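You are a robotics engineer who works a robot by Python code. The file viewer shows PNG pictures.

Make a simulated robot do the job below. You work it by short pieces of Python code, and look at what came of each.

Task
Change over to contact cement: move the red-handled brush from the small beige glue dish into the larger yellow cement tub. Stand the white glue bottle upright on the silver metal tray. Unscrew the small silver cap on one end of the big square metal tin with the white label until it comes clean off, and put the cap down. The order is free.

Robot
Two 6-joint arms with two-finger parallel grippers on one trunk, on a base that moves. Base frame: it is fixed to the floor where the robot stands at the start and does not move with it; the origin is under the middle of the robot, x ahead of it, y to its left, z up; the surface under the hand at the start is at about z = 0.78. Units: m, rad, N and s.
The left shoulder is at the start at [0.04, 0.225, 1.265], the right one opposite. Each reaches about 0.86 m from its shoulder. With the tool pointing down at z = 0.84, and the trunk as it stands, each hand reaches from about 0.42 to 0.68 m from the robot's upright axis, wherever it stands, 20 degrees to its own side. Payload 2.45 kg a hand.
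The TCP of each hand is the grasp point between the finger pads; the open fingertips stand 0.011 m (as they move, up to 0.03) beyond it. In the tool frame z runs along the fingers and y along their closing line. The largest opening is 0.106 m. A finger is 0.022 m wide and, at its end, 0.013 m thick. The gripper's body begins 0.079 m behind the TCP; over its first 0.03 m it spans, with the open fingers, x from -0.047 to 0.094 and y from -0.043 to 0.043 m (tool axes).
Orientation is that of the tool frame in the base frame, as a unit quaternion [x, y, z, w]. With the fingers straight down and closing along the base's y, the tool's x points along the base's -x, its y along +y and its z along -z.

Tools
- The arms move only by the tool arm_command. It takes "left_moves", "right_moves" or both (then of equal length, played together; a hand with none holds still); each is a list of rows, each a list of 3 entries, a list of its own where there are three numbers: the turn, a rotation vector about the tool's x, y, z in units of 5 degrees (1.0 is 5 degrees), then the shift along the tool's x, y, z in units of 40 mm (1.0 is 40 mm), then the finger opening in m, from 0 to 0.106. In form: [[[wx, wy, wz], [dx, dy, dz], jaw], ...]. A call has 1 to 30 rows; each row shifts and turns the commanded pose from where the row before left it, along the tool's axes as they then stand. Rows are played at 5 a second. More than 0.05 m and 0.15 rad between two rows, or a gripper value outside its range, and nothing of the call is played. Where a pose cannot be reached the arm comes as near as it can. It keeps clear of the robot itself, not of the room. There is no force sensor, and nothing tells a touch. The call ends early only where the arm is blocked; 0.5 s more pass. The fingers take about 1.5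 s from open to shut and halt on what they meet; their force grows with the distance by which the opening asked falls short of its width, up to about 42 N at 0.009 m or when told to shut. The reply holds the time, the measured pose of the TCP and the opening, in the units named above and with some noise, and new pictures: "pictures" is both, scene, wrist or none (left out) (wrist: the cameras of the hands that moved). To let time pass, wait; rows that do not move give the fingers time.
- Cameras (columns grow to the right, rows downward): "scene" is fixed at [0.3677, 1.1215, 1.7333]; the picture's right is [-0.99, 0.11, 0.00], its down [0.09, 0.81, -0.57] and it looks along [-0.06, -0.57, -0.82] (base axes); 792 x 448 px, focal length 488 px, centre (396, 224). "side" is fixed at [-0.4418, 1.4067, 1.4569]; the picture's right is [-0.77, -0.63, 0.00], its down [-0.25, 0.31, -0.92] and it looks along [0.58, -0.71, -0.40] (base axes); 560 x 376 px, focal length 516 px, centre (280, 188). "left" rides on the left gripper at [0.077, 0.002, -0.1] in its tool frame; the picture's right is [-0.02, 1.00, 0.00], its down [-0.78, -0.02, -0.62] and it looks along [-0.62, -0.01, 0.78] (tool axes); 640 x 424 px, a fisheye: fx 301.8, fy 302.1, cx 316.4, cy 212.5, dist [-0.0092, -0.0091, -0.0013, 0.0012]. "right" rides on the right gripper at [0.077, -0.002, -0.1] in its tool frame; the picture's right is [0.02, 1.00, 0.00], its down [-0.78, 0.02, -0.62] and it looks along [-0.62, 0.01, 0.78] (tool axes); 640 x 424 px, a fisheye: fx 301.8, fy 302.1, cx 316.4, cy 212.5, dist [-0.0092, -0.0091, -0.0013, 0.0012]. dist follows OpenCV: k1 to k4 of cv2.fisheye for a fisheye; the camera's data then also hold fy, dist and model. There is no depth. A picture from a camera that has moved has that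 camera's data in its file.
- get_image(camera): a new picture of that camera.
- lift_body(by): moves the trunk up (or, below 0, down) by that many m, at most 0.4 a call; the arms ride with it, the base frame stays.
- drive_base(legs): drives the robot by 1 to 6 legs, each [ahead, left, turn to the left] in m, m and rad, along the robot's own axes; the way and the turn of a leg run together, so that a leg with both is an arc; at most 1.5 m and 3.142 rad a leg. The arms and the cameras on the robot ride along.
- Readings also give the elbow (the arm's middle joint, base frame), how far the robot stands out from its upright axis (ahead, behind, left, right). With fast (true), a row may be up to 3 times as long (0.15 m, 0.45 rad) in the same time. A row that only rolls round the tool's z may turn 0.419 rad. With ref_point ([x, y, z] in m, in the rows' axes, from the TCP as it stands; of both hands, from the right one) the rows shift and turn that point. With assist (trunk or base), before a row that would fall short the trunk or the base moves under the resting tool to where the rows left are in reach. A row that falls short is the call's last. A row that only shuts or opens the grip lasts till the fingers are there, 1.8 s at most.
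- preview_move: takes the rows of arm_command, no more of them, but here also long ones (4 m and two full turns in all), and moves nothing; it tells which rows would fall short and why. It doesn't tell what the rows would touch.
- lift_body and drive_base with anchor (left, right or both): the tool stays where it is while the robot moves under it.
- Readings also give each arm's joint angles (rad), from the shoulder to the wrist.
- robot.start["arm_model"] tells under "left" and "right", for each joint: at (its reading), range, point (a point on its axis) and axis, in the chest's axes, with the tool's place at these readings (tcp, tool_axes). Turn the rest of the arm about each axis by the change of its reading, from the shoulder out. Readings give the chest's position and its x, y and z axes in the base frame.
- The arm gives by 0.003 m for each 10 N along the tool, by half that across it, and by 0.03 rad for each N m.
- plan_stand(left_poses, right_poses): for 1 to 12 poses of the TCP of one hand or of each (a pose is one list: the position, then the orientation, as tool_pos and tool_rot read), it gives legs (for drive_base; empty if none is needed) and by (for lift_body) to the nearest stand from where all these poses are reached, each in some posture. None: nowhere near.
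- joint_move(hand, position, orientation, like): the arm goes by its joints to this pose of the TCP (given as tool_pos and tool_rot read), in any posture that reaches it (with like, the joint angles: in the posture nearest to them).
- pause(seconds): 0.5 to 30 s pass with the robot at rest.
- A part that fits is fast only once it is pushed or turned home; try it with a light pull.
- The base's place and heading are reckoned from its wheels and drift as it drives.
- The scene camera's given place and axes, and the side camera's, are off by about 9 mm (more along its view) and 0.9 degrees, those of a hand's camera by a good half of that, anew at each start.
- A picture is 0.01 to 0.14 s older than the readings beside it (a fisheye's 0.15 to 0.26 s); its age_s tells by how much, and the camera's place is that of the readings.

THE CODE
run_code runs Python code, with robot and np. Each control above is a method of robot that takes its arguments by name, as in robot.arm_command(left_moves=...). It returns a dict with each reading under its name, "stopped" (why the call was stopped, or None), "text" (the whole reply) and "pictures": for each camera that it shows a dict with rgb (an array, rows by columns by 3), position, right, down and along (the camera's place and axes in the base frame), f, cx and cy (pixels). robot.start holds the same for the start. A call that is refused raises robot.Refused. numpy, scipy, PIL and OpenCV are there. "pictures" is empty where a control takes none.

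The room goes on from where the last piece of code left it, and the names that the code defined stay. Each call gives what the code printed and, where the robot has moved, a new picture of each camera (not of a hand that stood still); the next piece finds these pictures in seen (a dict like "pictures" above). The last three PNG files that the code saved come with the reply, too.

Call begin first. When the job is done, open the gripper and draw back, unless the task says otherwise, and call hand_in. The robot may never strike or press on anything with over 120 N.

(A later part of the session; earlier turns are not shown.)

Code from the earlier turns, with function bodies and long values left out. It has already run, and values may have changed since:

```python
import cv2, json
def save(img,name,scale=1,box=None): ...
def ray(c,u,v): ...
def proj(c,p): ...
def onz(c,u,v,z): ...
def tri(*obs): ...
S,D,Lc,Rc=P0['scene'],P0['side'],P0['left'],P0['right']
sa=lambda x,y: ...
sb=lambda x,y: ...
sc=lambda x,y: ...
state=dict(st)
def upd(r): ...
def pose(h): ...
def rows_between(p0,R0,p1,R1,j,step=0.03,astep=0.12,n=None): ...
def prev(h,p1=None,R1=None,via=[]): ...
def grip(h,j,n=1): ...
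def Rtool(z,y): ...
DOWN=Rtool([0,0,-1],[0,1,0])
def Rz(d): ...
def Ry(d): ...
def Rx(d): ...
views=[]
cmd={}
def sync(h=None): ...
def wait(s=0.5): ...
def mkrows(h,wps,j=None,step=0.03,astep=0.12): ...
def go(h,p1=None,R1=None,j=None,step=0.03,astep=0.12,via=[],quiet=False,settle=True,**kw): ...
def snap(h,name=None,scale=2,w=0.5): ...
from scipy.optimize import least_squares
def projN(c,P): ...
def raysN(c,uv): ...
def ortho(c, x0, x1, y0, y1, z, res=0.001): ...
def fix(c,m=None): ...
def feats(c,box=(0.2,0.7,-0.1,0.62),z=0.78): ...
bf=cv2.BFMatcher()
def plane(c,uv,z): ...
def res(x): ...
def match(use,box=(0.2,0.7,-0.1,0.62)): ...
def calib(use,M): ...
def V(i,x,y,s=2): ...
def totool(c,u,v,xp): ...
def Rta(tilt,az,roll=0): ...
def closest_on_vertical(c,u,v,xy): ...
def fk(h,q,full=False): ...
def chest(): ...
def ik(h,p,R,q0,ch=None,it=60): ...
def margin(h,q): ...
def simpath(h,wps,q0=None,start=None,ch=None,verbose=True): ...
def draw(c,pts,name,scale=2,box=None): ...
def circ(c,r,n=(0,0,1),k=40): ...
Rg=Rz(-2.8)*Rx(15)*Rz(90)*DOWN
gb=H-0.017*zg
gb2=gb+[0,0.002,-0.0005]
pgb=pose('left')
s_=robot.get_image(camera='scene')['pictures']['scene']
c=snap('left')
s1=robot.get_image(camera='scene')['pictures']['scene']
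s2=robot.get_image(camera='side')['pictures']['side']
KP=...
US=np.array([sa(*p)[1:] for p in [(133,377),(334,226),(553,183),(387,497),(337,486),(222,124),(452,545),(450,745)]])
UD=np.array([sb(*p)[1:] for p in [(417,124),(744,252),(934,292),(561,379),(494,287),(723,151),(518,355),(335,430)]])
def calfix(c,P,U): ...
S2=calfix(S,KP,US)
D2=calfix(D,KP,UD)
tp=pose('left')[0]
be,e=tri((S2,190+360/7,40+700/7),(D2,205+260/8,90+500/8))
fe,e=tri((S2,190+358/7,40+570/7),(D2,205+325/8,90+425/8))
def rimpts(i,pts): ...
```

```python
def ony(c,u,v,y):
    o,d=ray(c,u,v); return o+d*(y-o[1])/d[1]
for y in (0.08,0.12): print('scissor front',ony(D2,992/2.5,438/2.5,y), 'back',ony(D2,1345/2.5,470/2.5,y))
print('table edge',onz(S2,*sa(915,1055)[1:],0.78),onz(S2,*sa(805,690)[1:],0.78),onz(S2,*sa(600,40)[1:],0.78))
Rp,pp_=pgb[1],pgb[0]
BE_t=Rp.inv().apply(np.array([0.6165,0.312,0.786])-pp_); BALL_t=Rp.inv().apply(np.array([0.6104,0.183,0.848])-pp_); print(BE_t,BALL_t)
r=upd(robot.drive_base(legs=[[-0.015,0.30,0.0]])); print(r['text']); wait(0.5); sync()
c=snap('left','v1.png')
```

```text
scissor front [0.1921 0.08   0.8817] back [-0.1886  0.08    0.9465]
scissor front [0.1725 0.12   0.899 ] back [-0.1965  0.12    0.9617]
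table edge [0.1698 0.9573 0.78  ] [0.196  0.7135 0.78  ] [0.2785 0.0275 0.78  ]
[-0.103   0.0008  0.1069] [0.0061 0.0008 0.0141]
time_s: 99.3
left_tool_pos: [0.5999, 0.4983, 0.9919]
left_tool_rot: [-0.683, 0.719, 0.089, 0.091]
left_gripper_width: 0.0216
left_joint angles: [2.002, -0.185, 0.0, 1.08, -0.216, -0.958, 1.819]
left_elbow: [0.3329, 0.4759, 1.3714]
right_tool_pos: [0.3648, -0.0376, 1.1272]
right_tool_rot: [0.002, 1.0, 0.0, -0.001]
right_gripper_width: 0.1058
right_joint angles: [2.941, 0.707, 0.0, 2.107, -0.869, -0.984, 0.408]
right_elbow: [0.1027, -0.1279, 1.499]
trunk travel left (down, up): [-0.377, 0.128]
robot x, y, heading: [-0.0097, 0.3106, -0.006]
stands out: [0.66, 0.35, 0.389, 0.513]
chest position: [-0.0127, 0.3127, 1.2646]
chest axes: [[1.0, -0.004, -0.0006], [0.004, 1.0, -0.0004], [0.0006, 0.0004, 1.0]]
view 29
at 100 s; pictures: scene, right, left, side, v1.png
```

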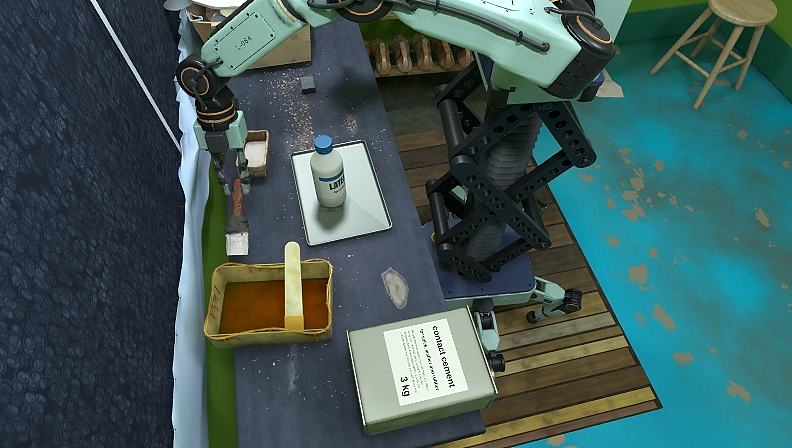

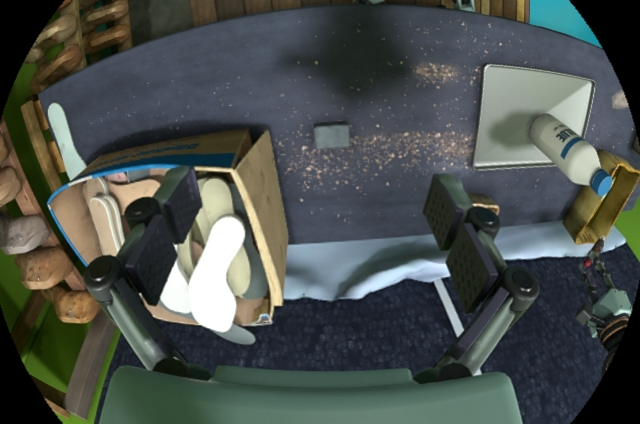

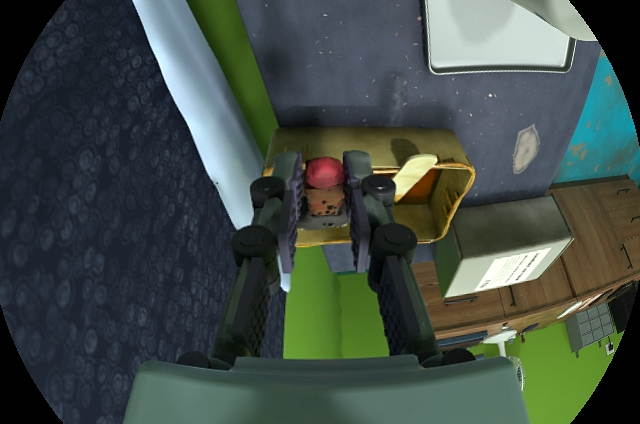

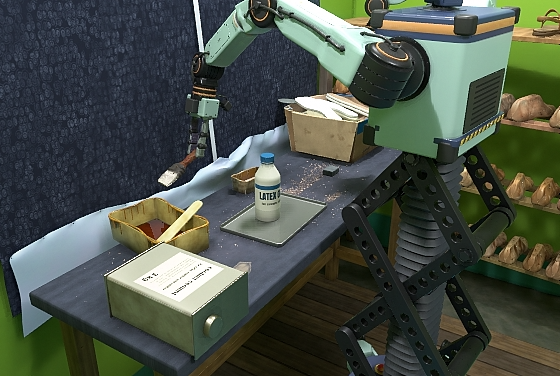

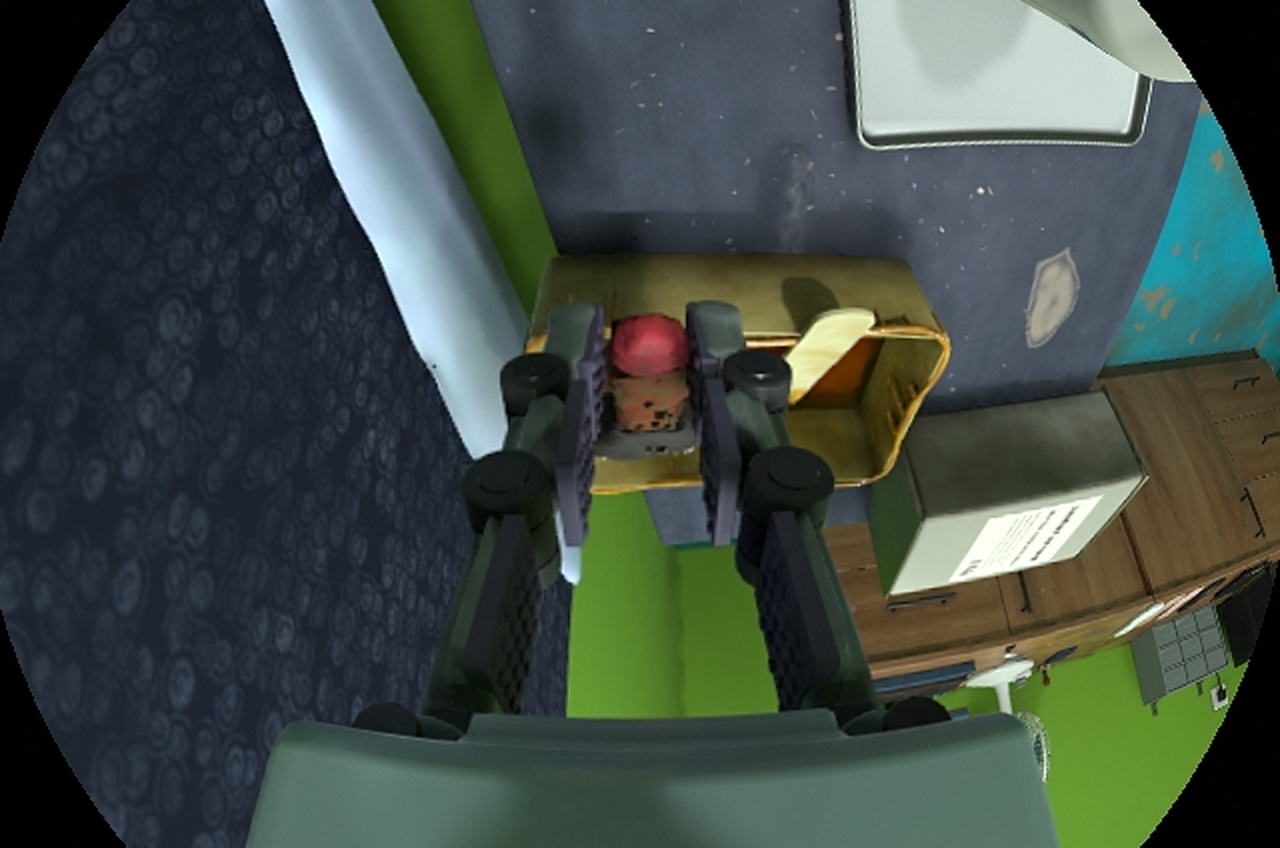

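```python
BOX=(0.15,0.72,0.0,1.0)
MAPV=[0,1,2,6,14,15,16]
MAP={i:feats(fix(views[i]),BOX) for i in MAPV}
def localize(c,mx=0.04):
    f=feats(fix(c),BOX); A=[];B=[]
    for i,m_ in MAP.items():
        ms=[m for m,n in bf.knnMatch(f[2],m_[2],k=2) if m.distance<0.8*n.distance]
        for m in ms:
            a,b=f[1][m.queryIdx,:2],m_[1][m.trainIdx,:2]
            if np.linalg.norm(a-b)<mx: A.append(a);B.append(b)
    A=np.array(A);B=np.array(B)
    T,inl=cv2.estimateAffinePartial2D((A*1000).astype(np.float32),(B*1000).astype(np.float32),ransacReprojThreshold=2.0)
    k=inl.ravel()>0; ca,cb=A[k].mean(0),B[k].mean(0); th=np.arctan2(T[1,0],T[0,0])
    print('n',k.sum(),'of',len(A),'at',ca,'true-odom mm',(cb-ca)*1000,'deg',np.degrees(th),'scale',np.hypot(T[0,0],T[1,0]))
    return ca,cb,th
loc=localize(views[29])
t=np.linspace(0,1,15)[:,None]
draw(views[29],np.r_[[[0.4311,0.6139,0.8605],[0.4389,0.7613,0.8514],[0.5069,0.5751,0.8749],[0.4826,0.5319,0.791],[0.6541,0.6045,0.8603],[0.5859,0.61,0.855],[0.555,0.6135,0.855]]],'v1.png',3,(230,30,600,320))
```

```text
n 52 of 112 at [0.3958 0.6115] true-odom mm [-0.3374 -5.5568] deg -0.41017493175064096 scale 0.9993992231645181
at 100 s; pictures: v1.png
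```

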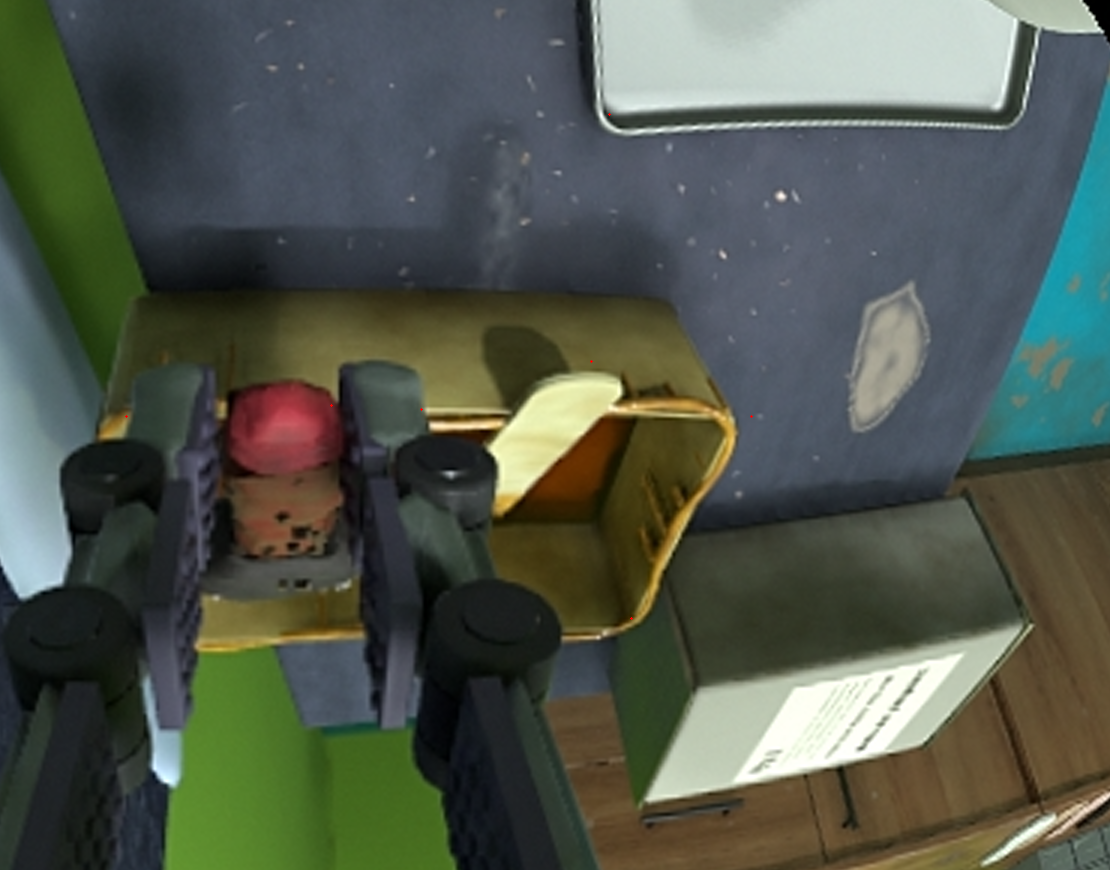

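```python
lean=46
Rpl=Rz(-4)*Rx(15-(lean-25.7))*Rz(90)*DOWN
BEt=np.array([0.589,0.699,0.786]); ppl=BEt-Rpl.apply(BE_t); print(ppl,ppl+Rpl.apply(BALL_t))
wps=[(ppl+[0,-0.03,0.12],Rpl),(ppl+[0,0,0.09],Rpl),(ppl+[0,0,0.03],Rpl)]
o=simpath('left',wps+[(ppl,Rpl)])
go('left',*wps[-1],via=wps[:-1],step=0.015); c=snap('left','v1.png',2)
def shots(b1=(190,170,350,360),b2=(90,120,230,270),k=6):
    s1=robot.get_image(camera='scene')['pictures']['scene']; save(s1['rgb'],'s.png',k,b1)
    s2=robot.get_image(camera='side')['pictures']['side']; save(s2['rgb'],'s2.png',k,b2); return s1,s2
s1,s2=shots()
```

```text
[0.5833 0.6064 0.9019] [0.582  0.5991 0.8884]
[ 2.12  0.13  0.    1.21  0.03 -0.93  1.38] margin 0.27 err 0.0000 min|j6| 0.90 maxstep 0.08
[ 2.05  0.19  0.    1.17  0.   -0.9   1.33] margin 0.56 err 0.0000 min|j6| 0.90 maxstep 0.04
[ 1.92  0.19  0.    1.11  0.04 -0.83  1.31] margin 0.59 err 0.0000 min|j6| 0.83 maxstep 0.05
[ 1.84  0.18  0.    1.06  0.06 -0.8   1.29] margin 0.58 err 0.0000 min|j6| 0.80 maxstep 0.04
left at [0.5837 0.6065 0.9326] err [0.4 0.1 0.7] mm 0.12 deg; jaw 0.0216
view 30
at 104 s; pictures: scene, left, side, v1.png, s.png, s2.png
```

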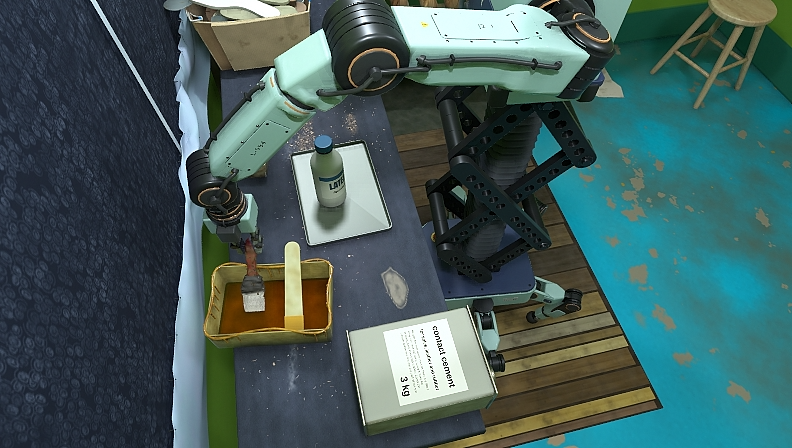

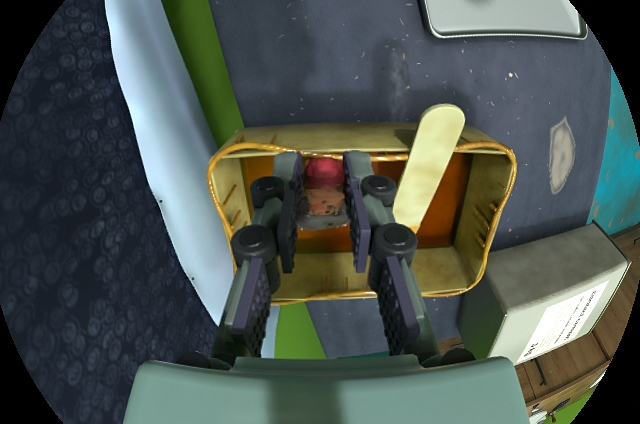

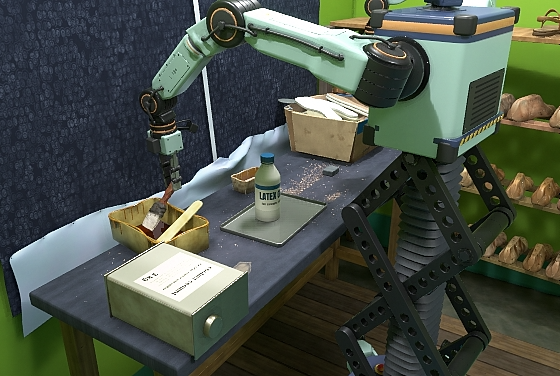

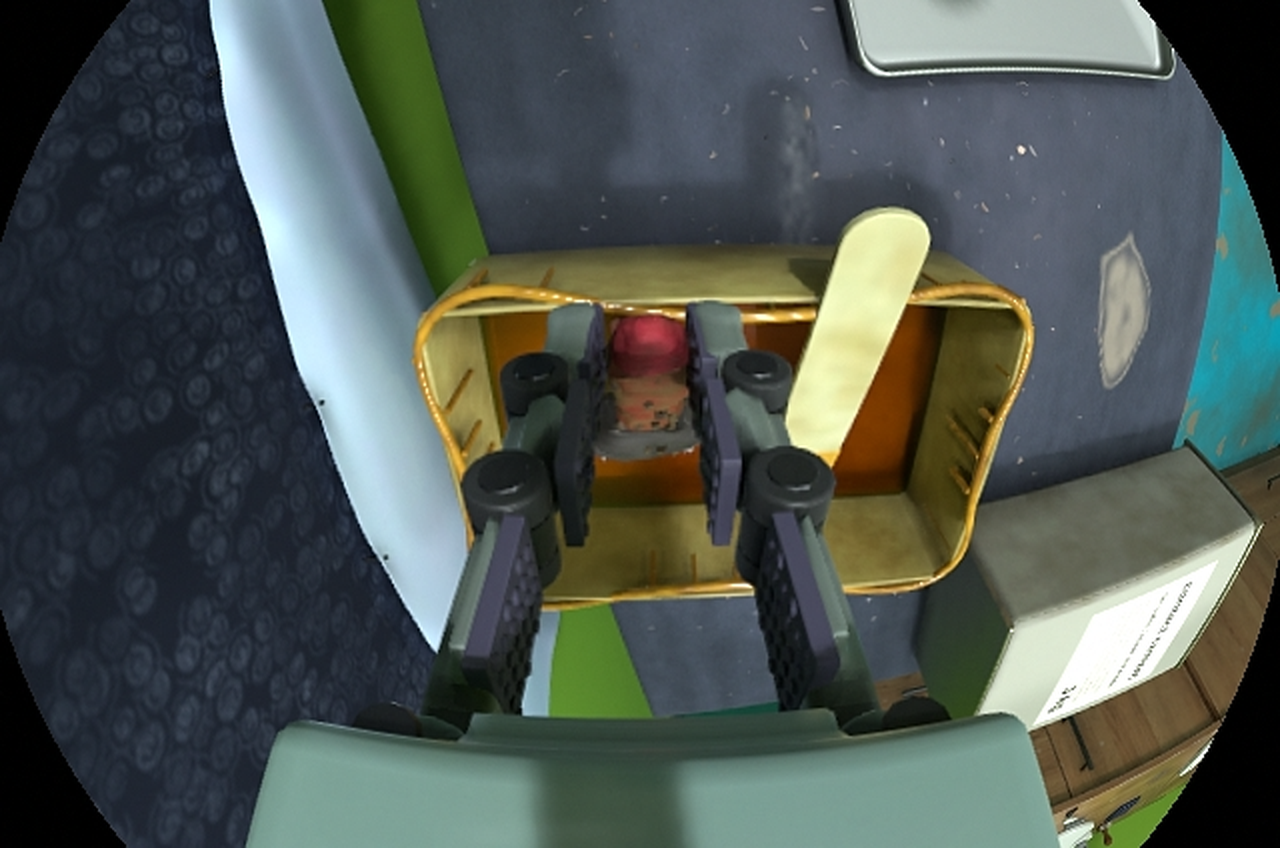

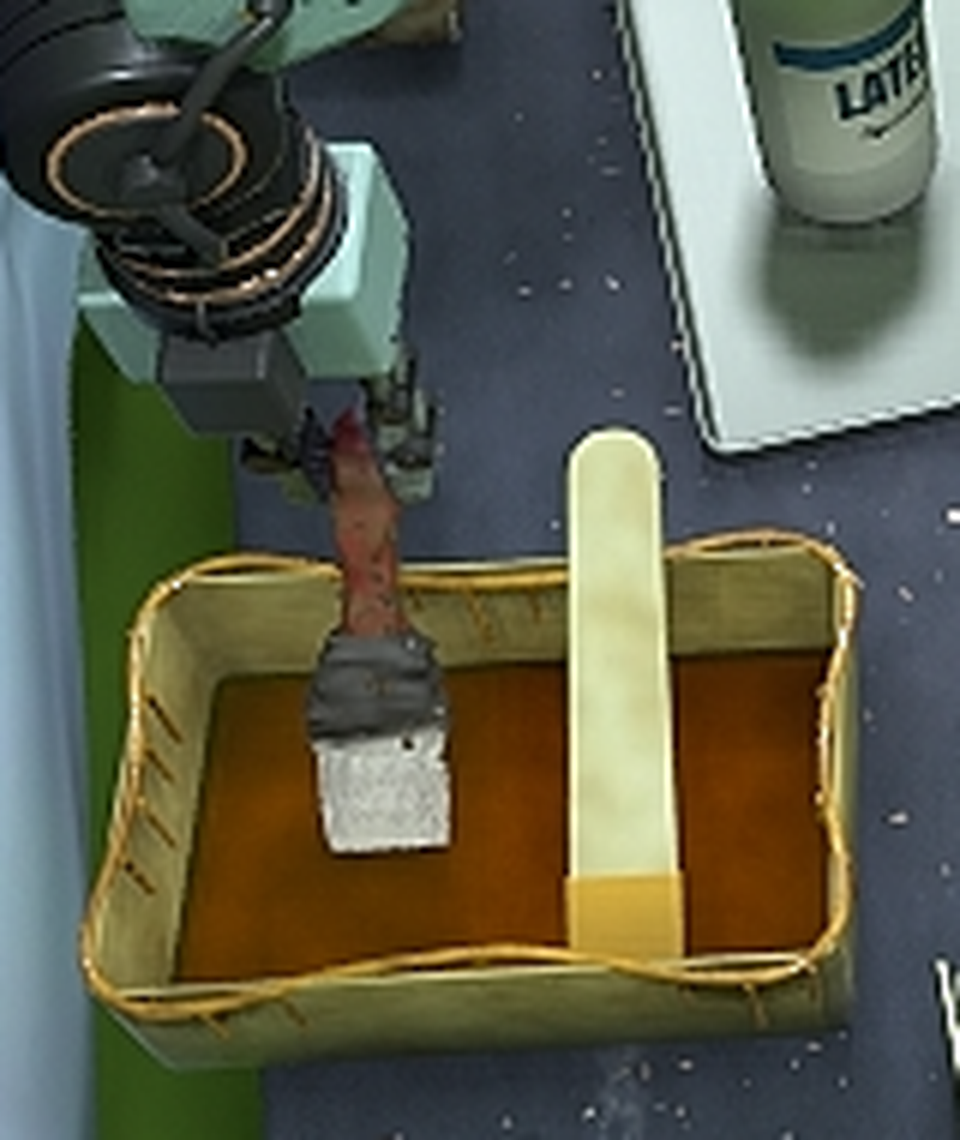

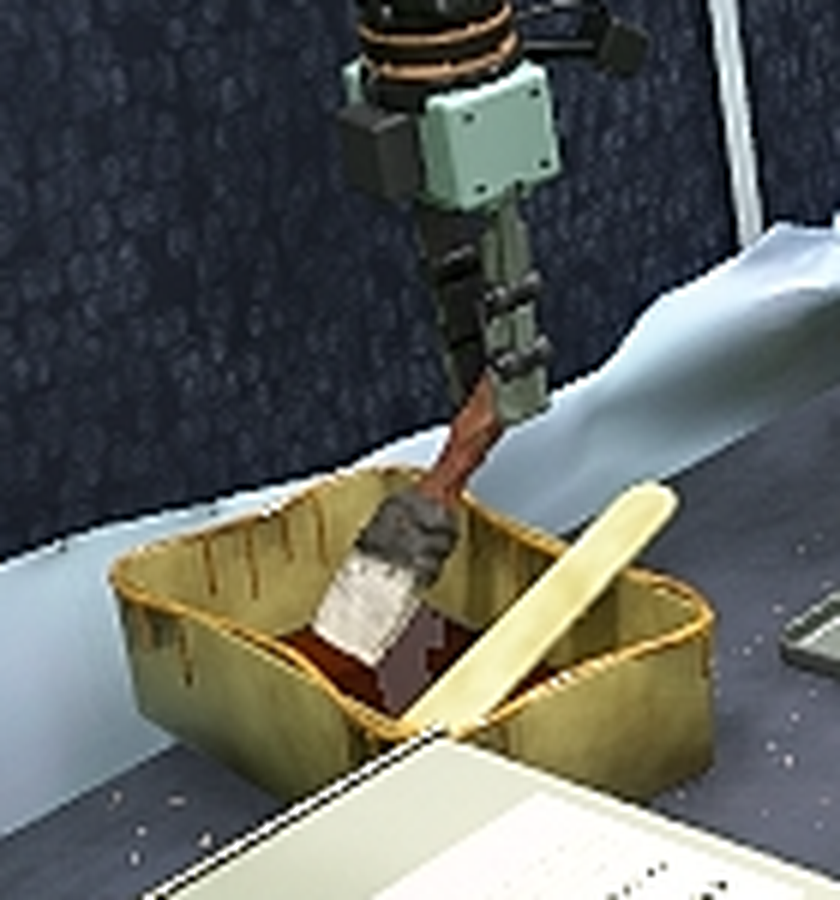

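```python
ref=views[30]['rgb'][185:222,308:342].astype(np.float32)
def bshift(c):
    r=cv2.matchTemplate(c['rgb'][165:245,298:352].astype(np.float32),ref,cv2.TM_CCOEFF_NORMED); _,v,_,l=cv2.minMaxLoc(r); return (l[0]-10,l[1]-20,round(v,2))
for dz in (0.015,0.008,0.004,0.001):
    go('left',ppl+[0,0,dz],Rpl,step=0.006,quiet=True); c=snap('left'); b=bshift(c)
    print(dz,np.round((pose('left')[0]-cmd['left'][0])*1000,1),np.round((pose('left')[1]*Rpl.inv()).as_rotvec(degrees=True),2),b)
    if abs(b[1])>=2: break
save(c['rgb'],'v1.png',3,(180,80,540,330)); s1,s2=shots()
```

```text
view 31
0.015 [ 0.3 -0.7  0.4] [ 0.02 -0.11 -0.05] (0, 0, 0.99)
view 32
0.008 [ 0.  -2.3  0.9] [ 0.02 -0.11 -0.05] (0, 0, 0.99)
view 33
0.004 [-0.8 -2.6  0.8] [ 0.02 -0.11 -0.05] (0, 0, 0.99)
view 34
0.001 [-1.1 -1.7 -0.3] [ 0.02 -0.11 -0.05] (0, 0, 0.99)
at 109 s; pictures: scene, left, side, v1.png, s.png, s2.png
```

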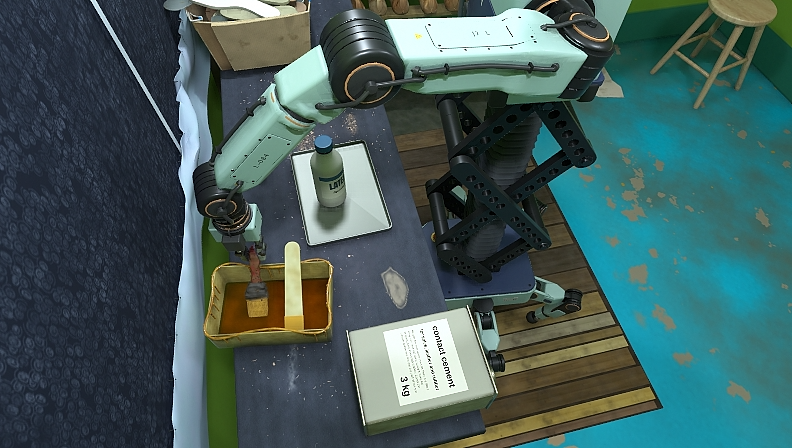

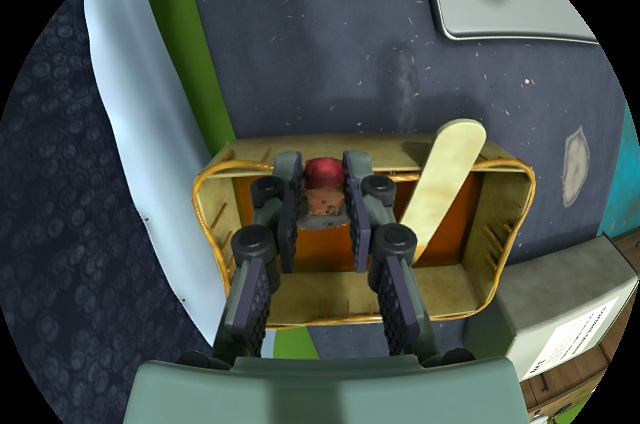

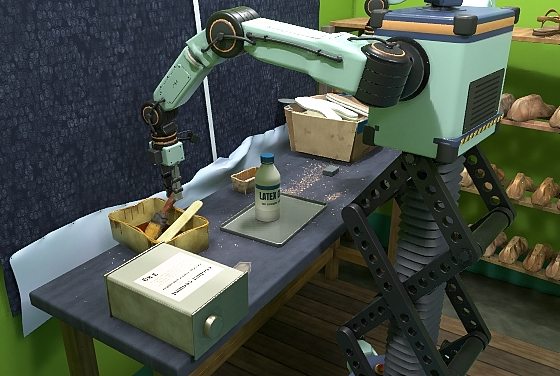

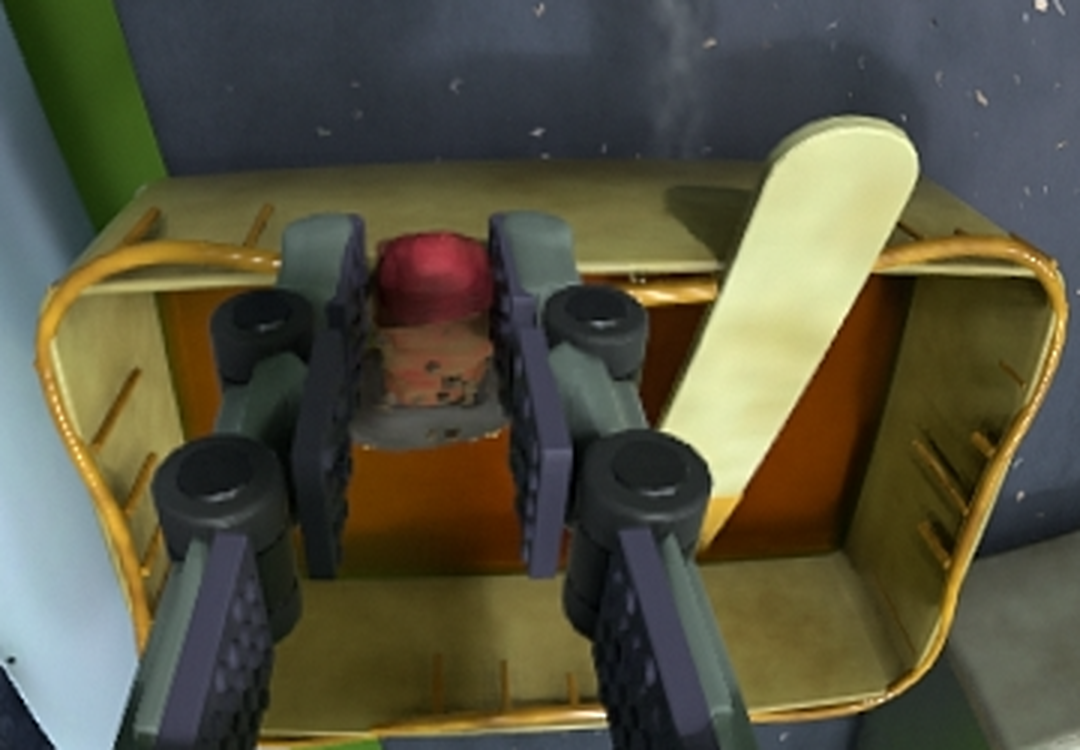

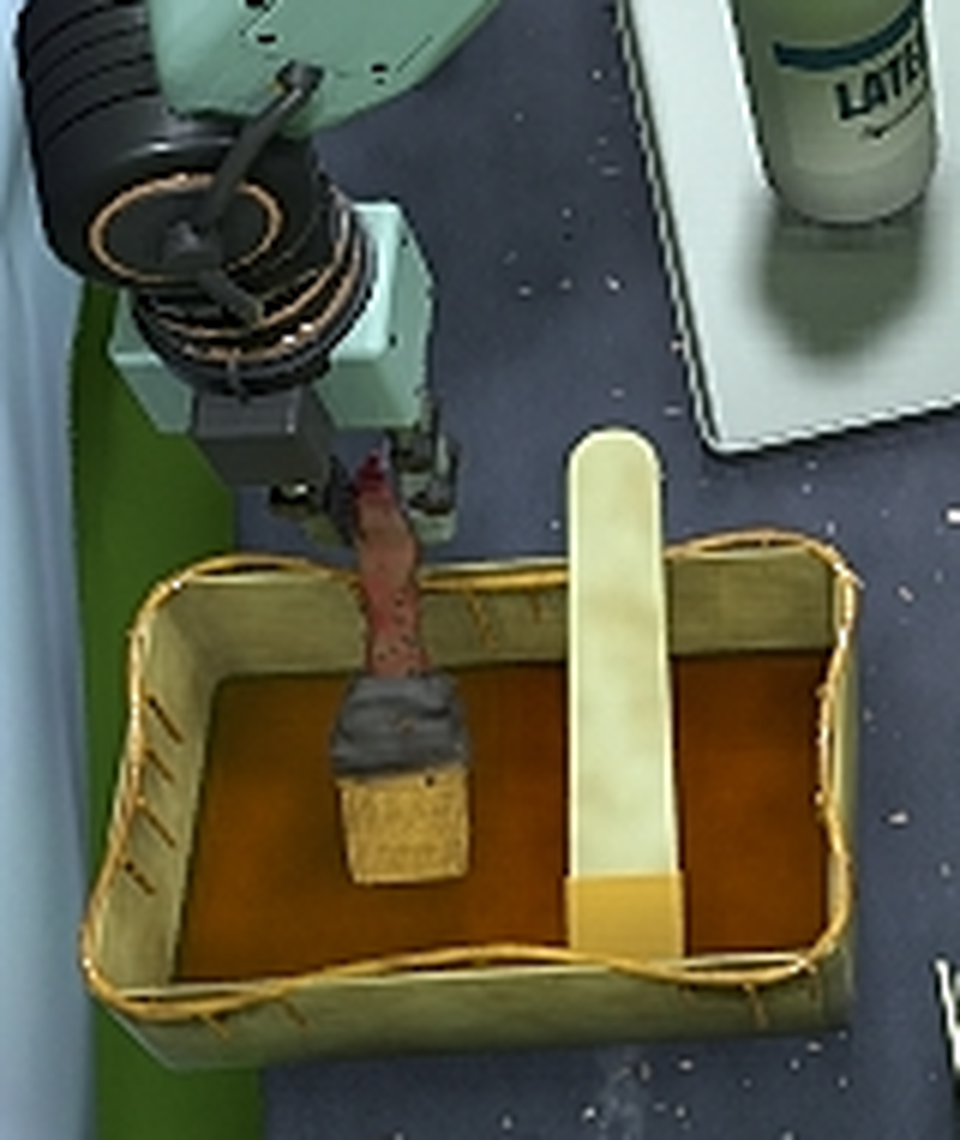

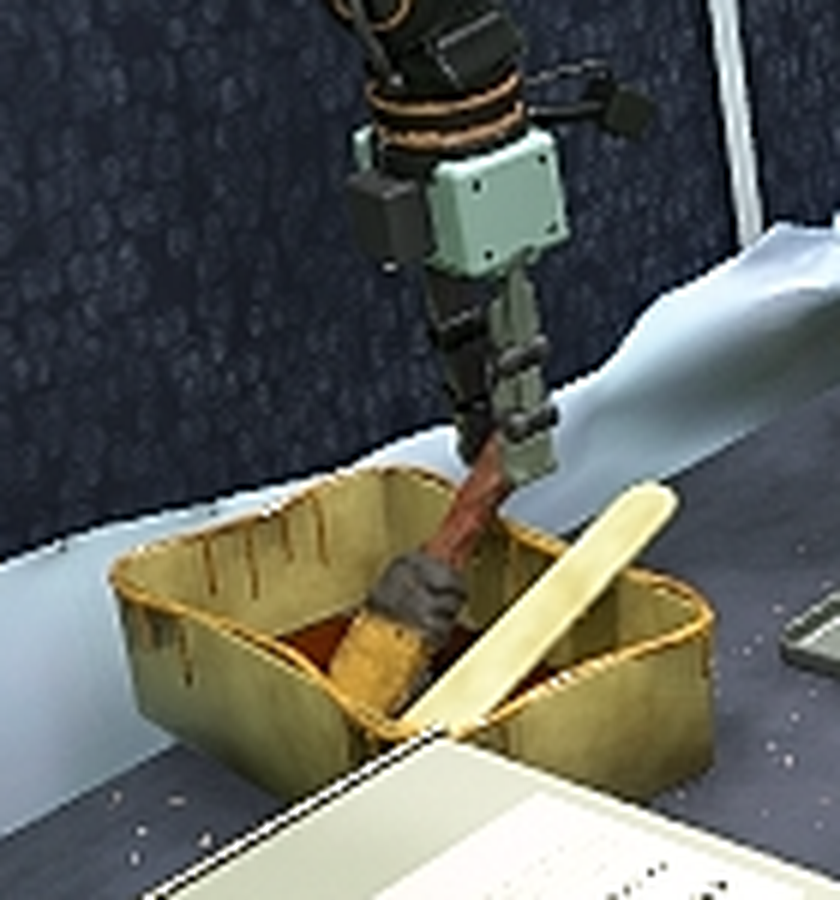

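```python
for dz in (-0.001,-0.003,-0.005):
    go('left',ppl+[0,0,dz],Rpl,step=0.006,quiet=True); c=snap('left'); b=bshift(c)
    er=(pose('left')[0]-cmd['left'][0])*1000; rr=(pose('left')[1]*Rpl.inv()).as_rotvec(degrees=True)
    print(dz,np.round(er,1),np.round(rr,2),b)
    if abs(b[1])>=1 or er[2]>1.8 or abs(rr[0])>0.3: break
save(c['rgb'],'v1.png',3,(180,80,540,330)); s1,s2=shots()
```

```text
view 35
-0.001 [-0.8 -2.   1.3] [ 0.02 -0.11 -0.05] (0, 0, 0.99)
view 36
-0.003 [-1.6 -2.3  0.5] [ 0.34 -0.28 -0.04] (0, 0, 0.97)
at 111 s; pictures: scene, left, side, v1.png, s.png, s2.png
```

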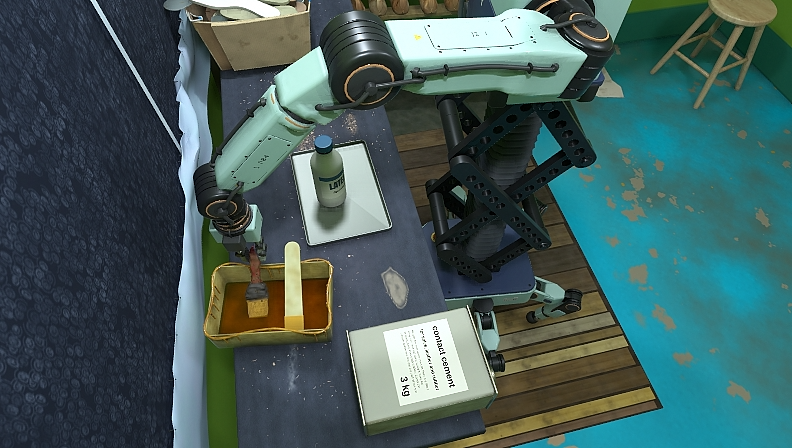

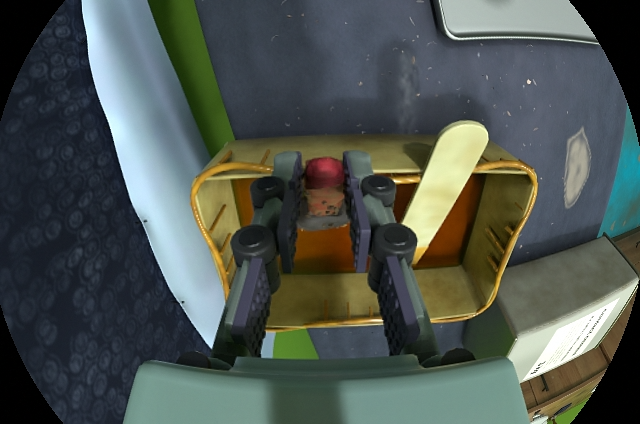

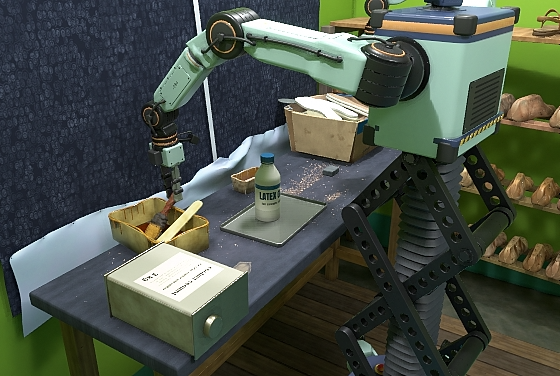

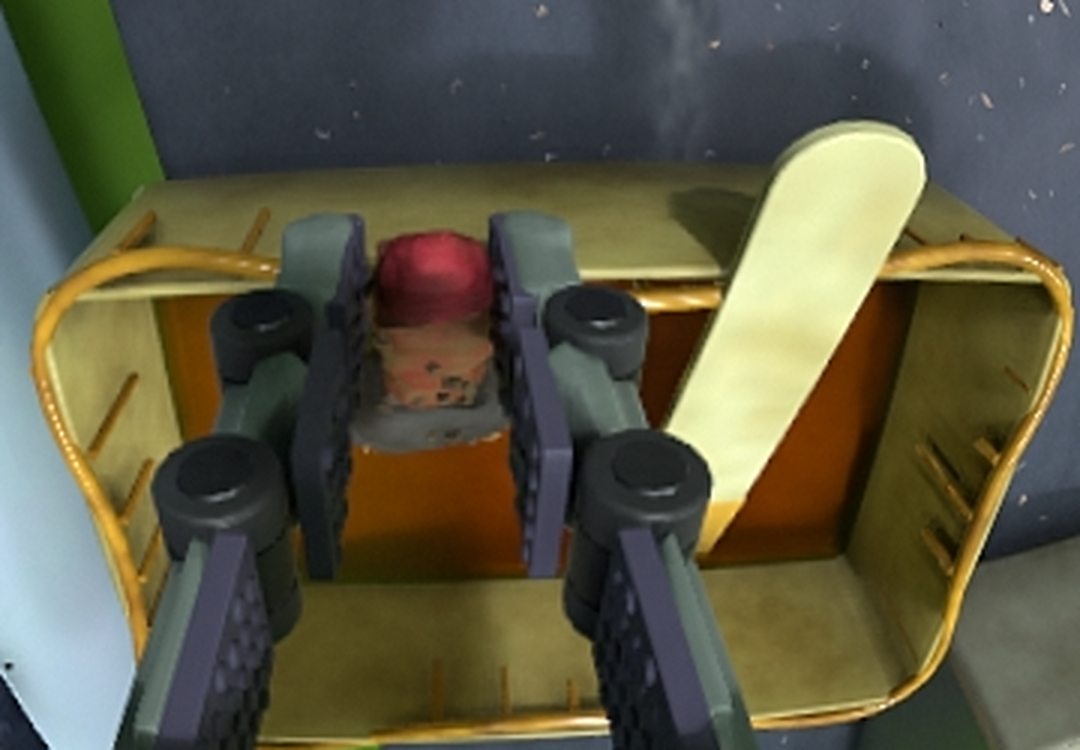

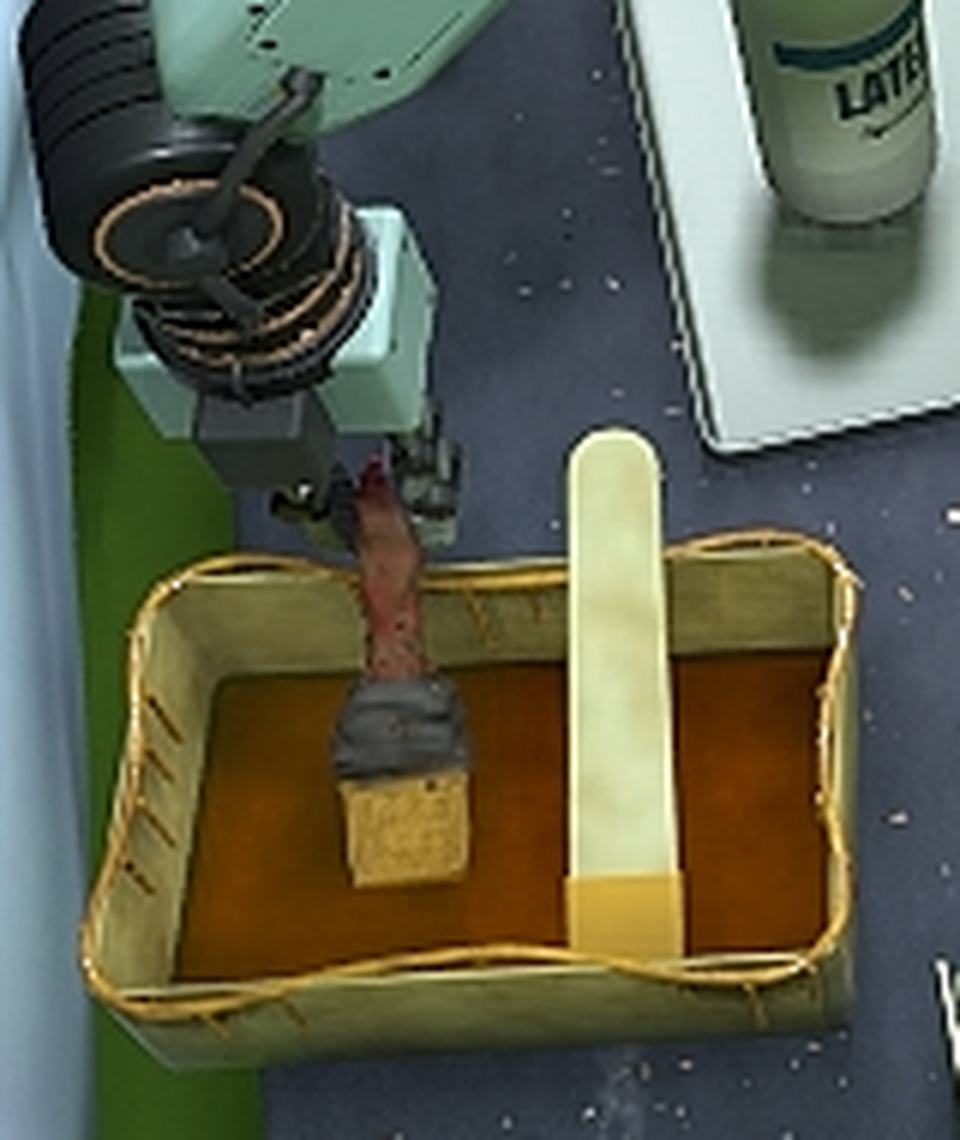

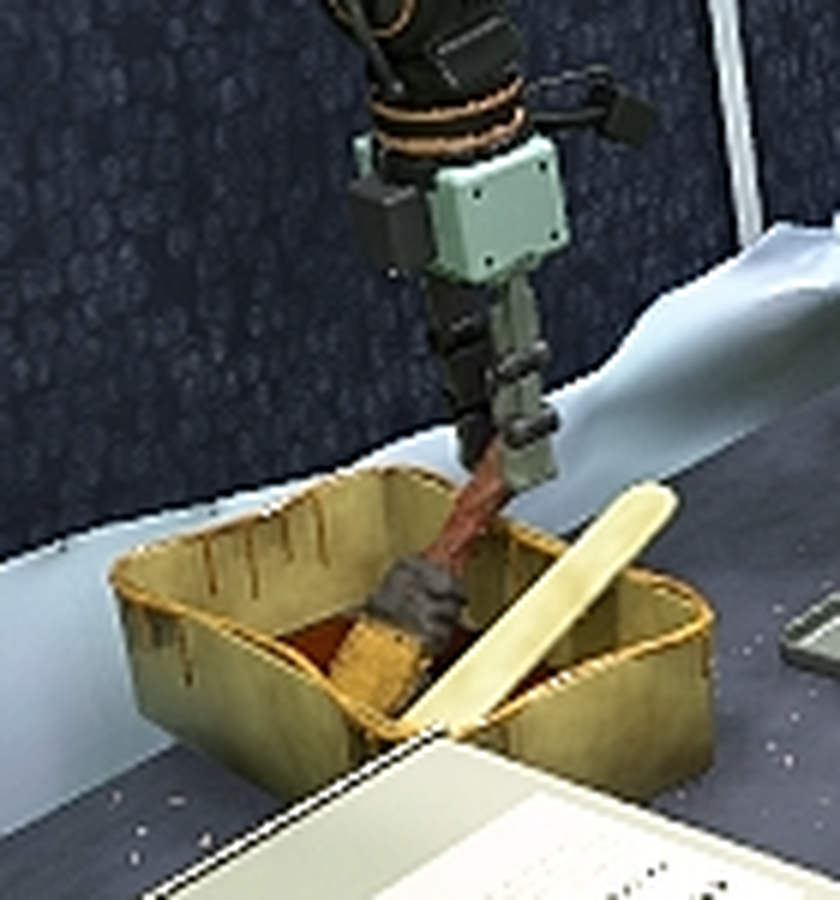

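```python
grip('left',0.019); grip('left',0.024); wait(0.5); grip('left',0.04); c=snap('left'); save(c['rgb'],'v1.png',3,(180,80,540,330))
go('left',ppl+[0,-0.005,0.08],Rpl,step=0.012); wait(1.0); s1,s2=shots()
```

```text
jaw 0.0216 None
jaw 0.0241 None
jaw 0.0402 None
view 37
left at [0.583  0.6006 0.9834] err [-0.3 -0.8  1.5] mm 0.33 deg; jaw 0.0402
at 117 s; pictures: scene, left, side, v1.png, s.png, s2.png
```

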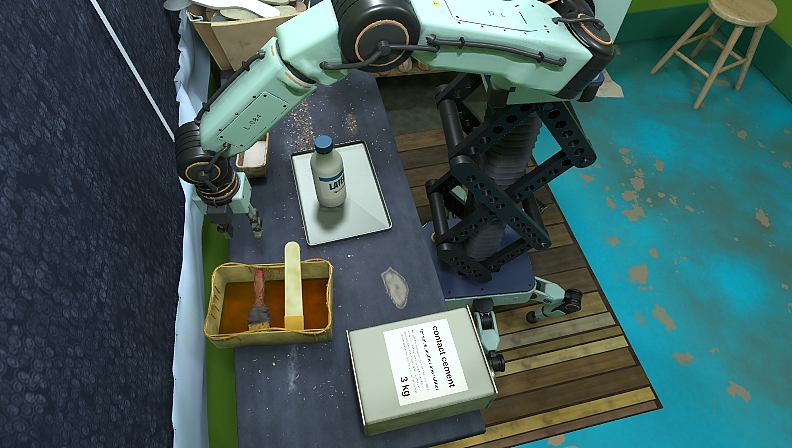

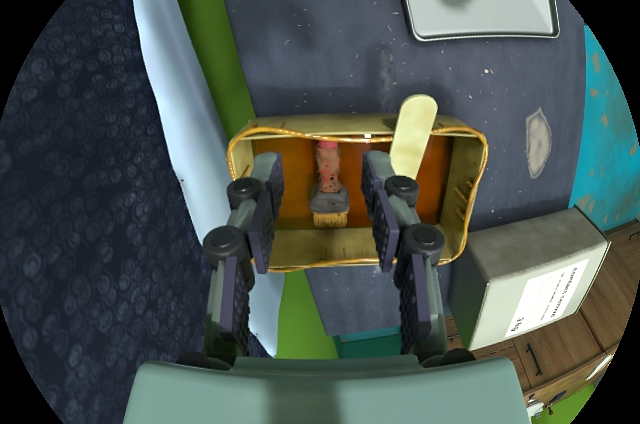

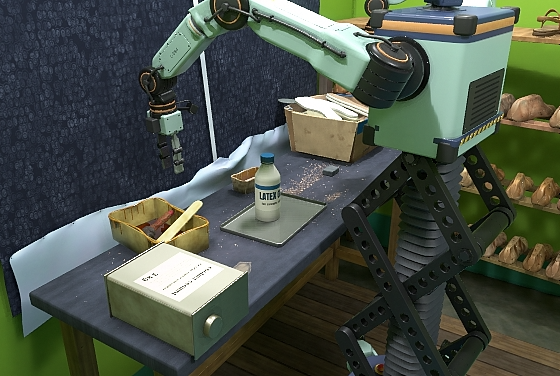

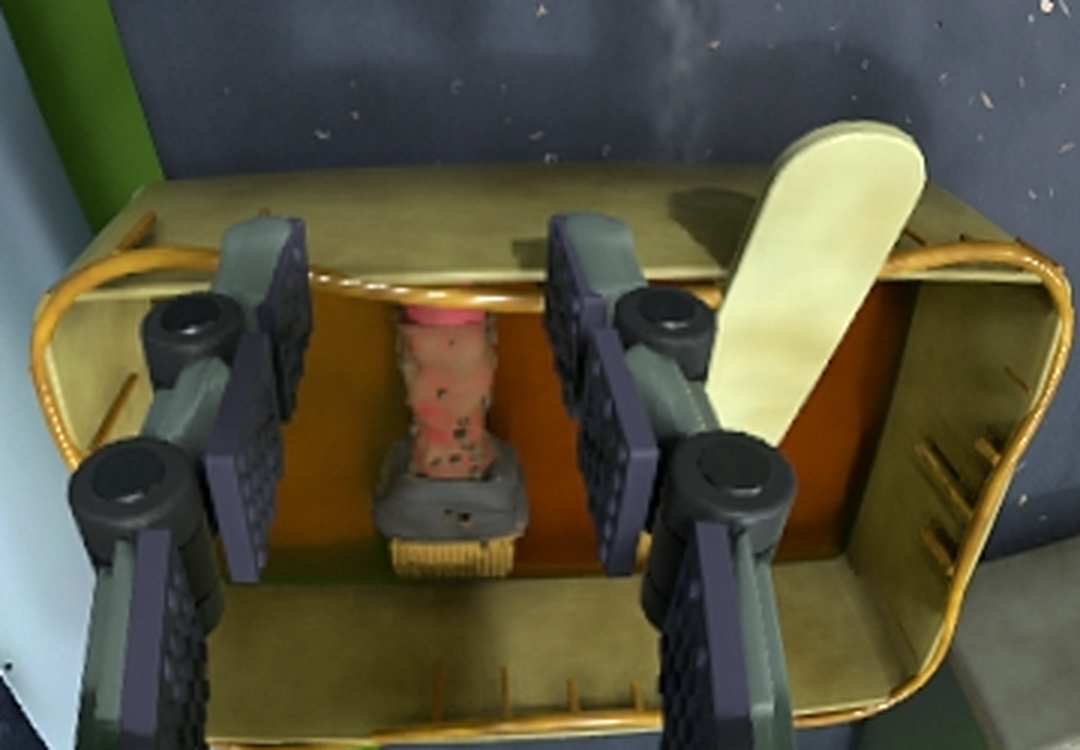

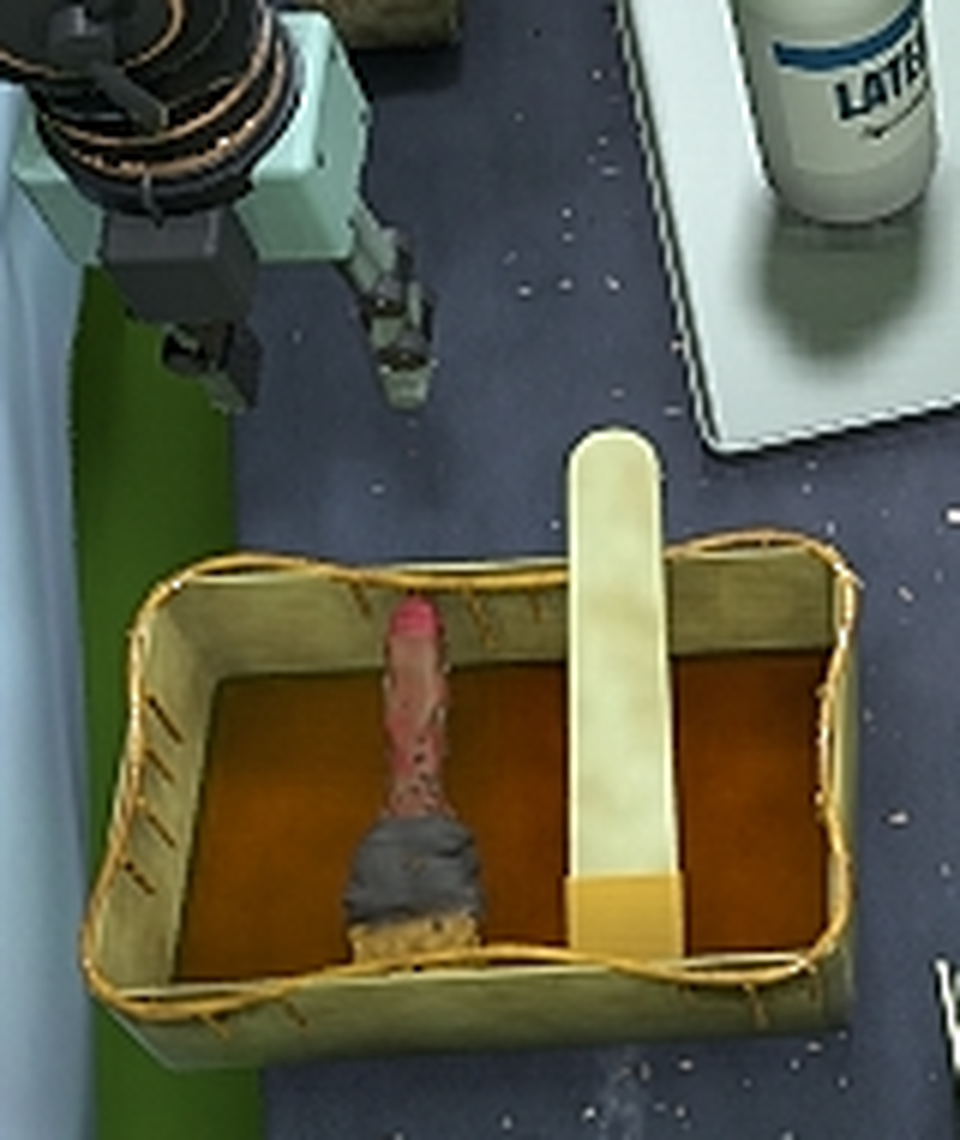

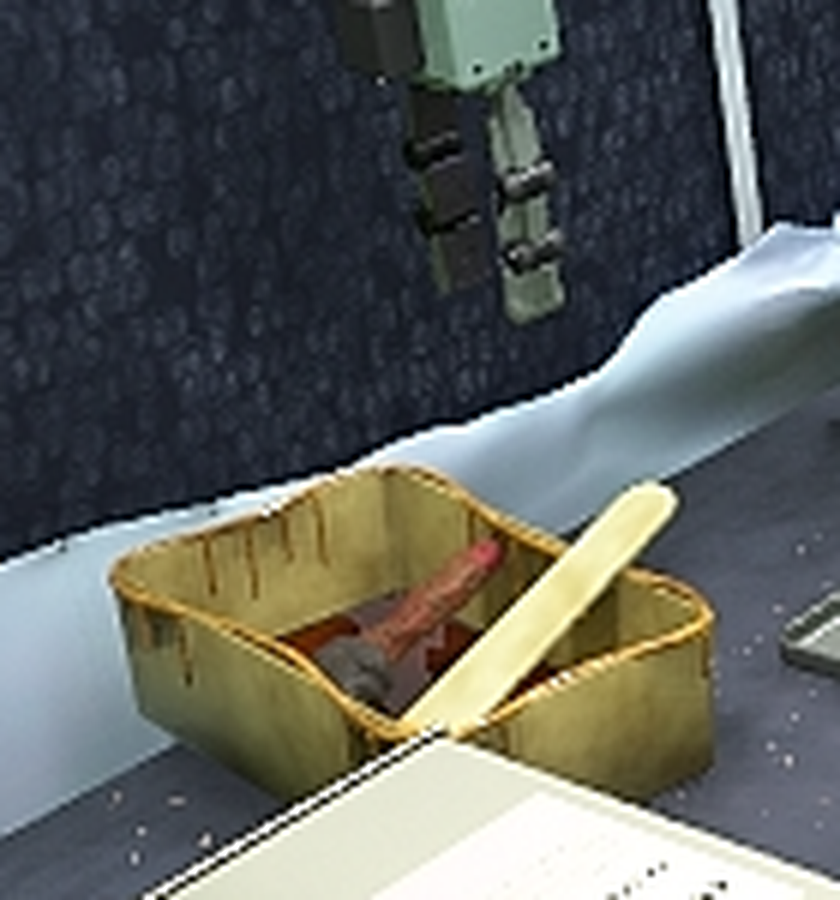

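```python
wps=[([0.52,0.66,1.06],Rz(60)*DOWN),([0.36,0.74,1.06],Rz(50)*DOWN)]
o=simpath('left',wps+[([0.30,0.82,1.05],Rz(10)*DOWN)])
go('left',*wps[-1],via=wps[:-1],j=0.106); snap('left','v1.png')
print(state['left_joint angles'])
for a,b in [((502,754),(362,428)),((863,678),(657,532)),((953,937),(463,684)),((555,1035),(156,545)),((920,985),(470,840)),((560,1066),(180,690))]:
    print(tri((S2,*sa(*a)[1:]),(D2,*sb(*b)[1:])))
```

```text
[ 2.36  0.34  0.    1.51 -0.32 -0.86  1.02] margin 0.60 err 0.0000 min|j6| 0.85 maxstep 0.05
[ 2.99  1.27  0.    2.02 -1.37 -1.3   1.33] margin -0.02 err 0.0000 min|j6| 0.81 maxstep 0.20
[ 3.32  1.79  0.    2.05 -1.68 -1.84  0.65] margin -0.36 err 0.0922 min|j6| 1.44 maxstep 0.40
left at [0.3633 0.7359 1.061 ] err [ 3.3 -4.1  1. ] mm 0.13 deg; jaw 0.1056
view 38
[2.964, 1.225, 0.0, 2.026, -1.337, -1.258, 1.328]
(array([0.4039, 0.7762, 0.875 ]), [0.0019, 0.0019])
(array([0.1734, 0.7477, 0.8764]), [0.0037, 0.0037])
(array([0.1532, 0.912 , 0.8751]), [0.0027, 0.0027])
(array([0.3831, 0.9409, 0.8763]), [0.003, 0.003])
(array([0.1555, 0.9135, 0.7742]), [0.0027, 0.0027])
(array([0.3841, 0.9379, 0.7738]), [0.0019, 0.0019])
at 120 s; pictures: scene, left, side, v1.png
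```

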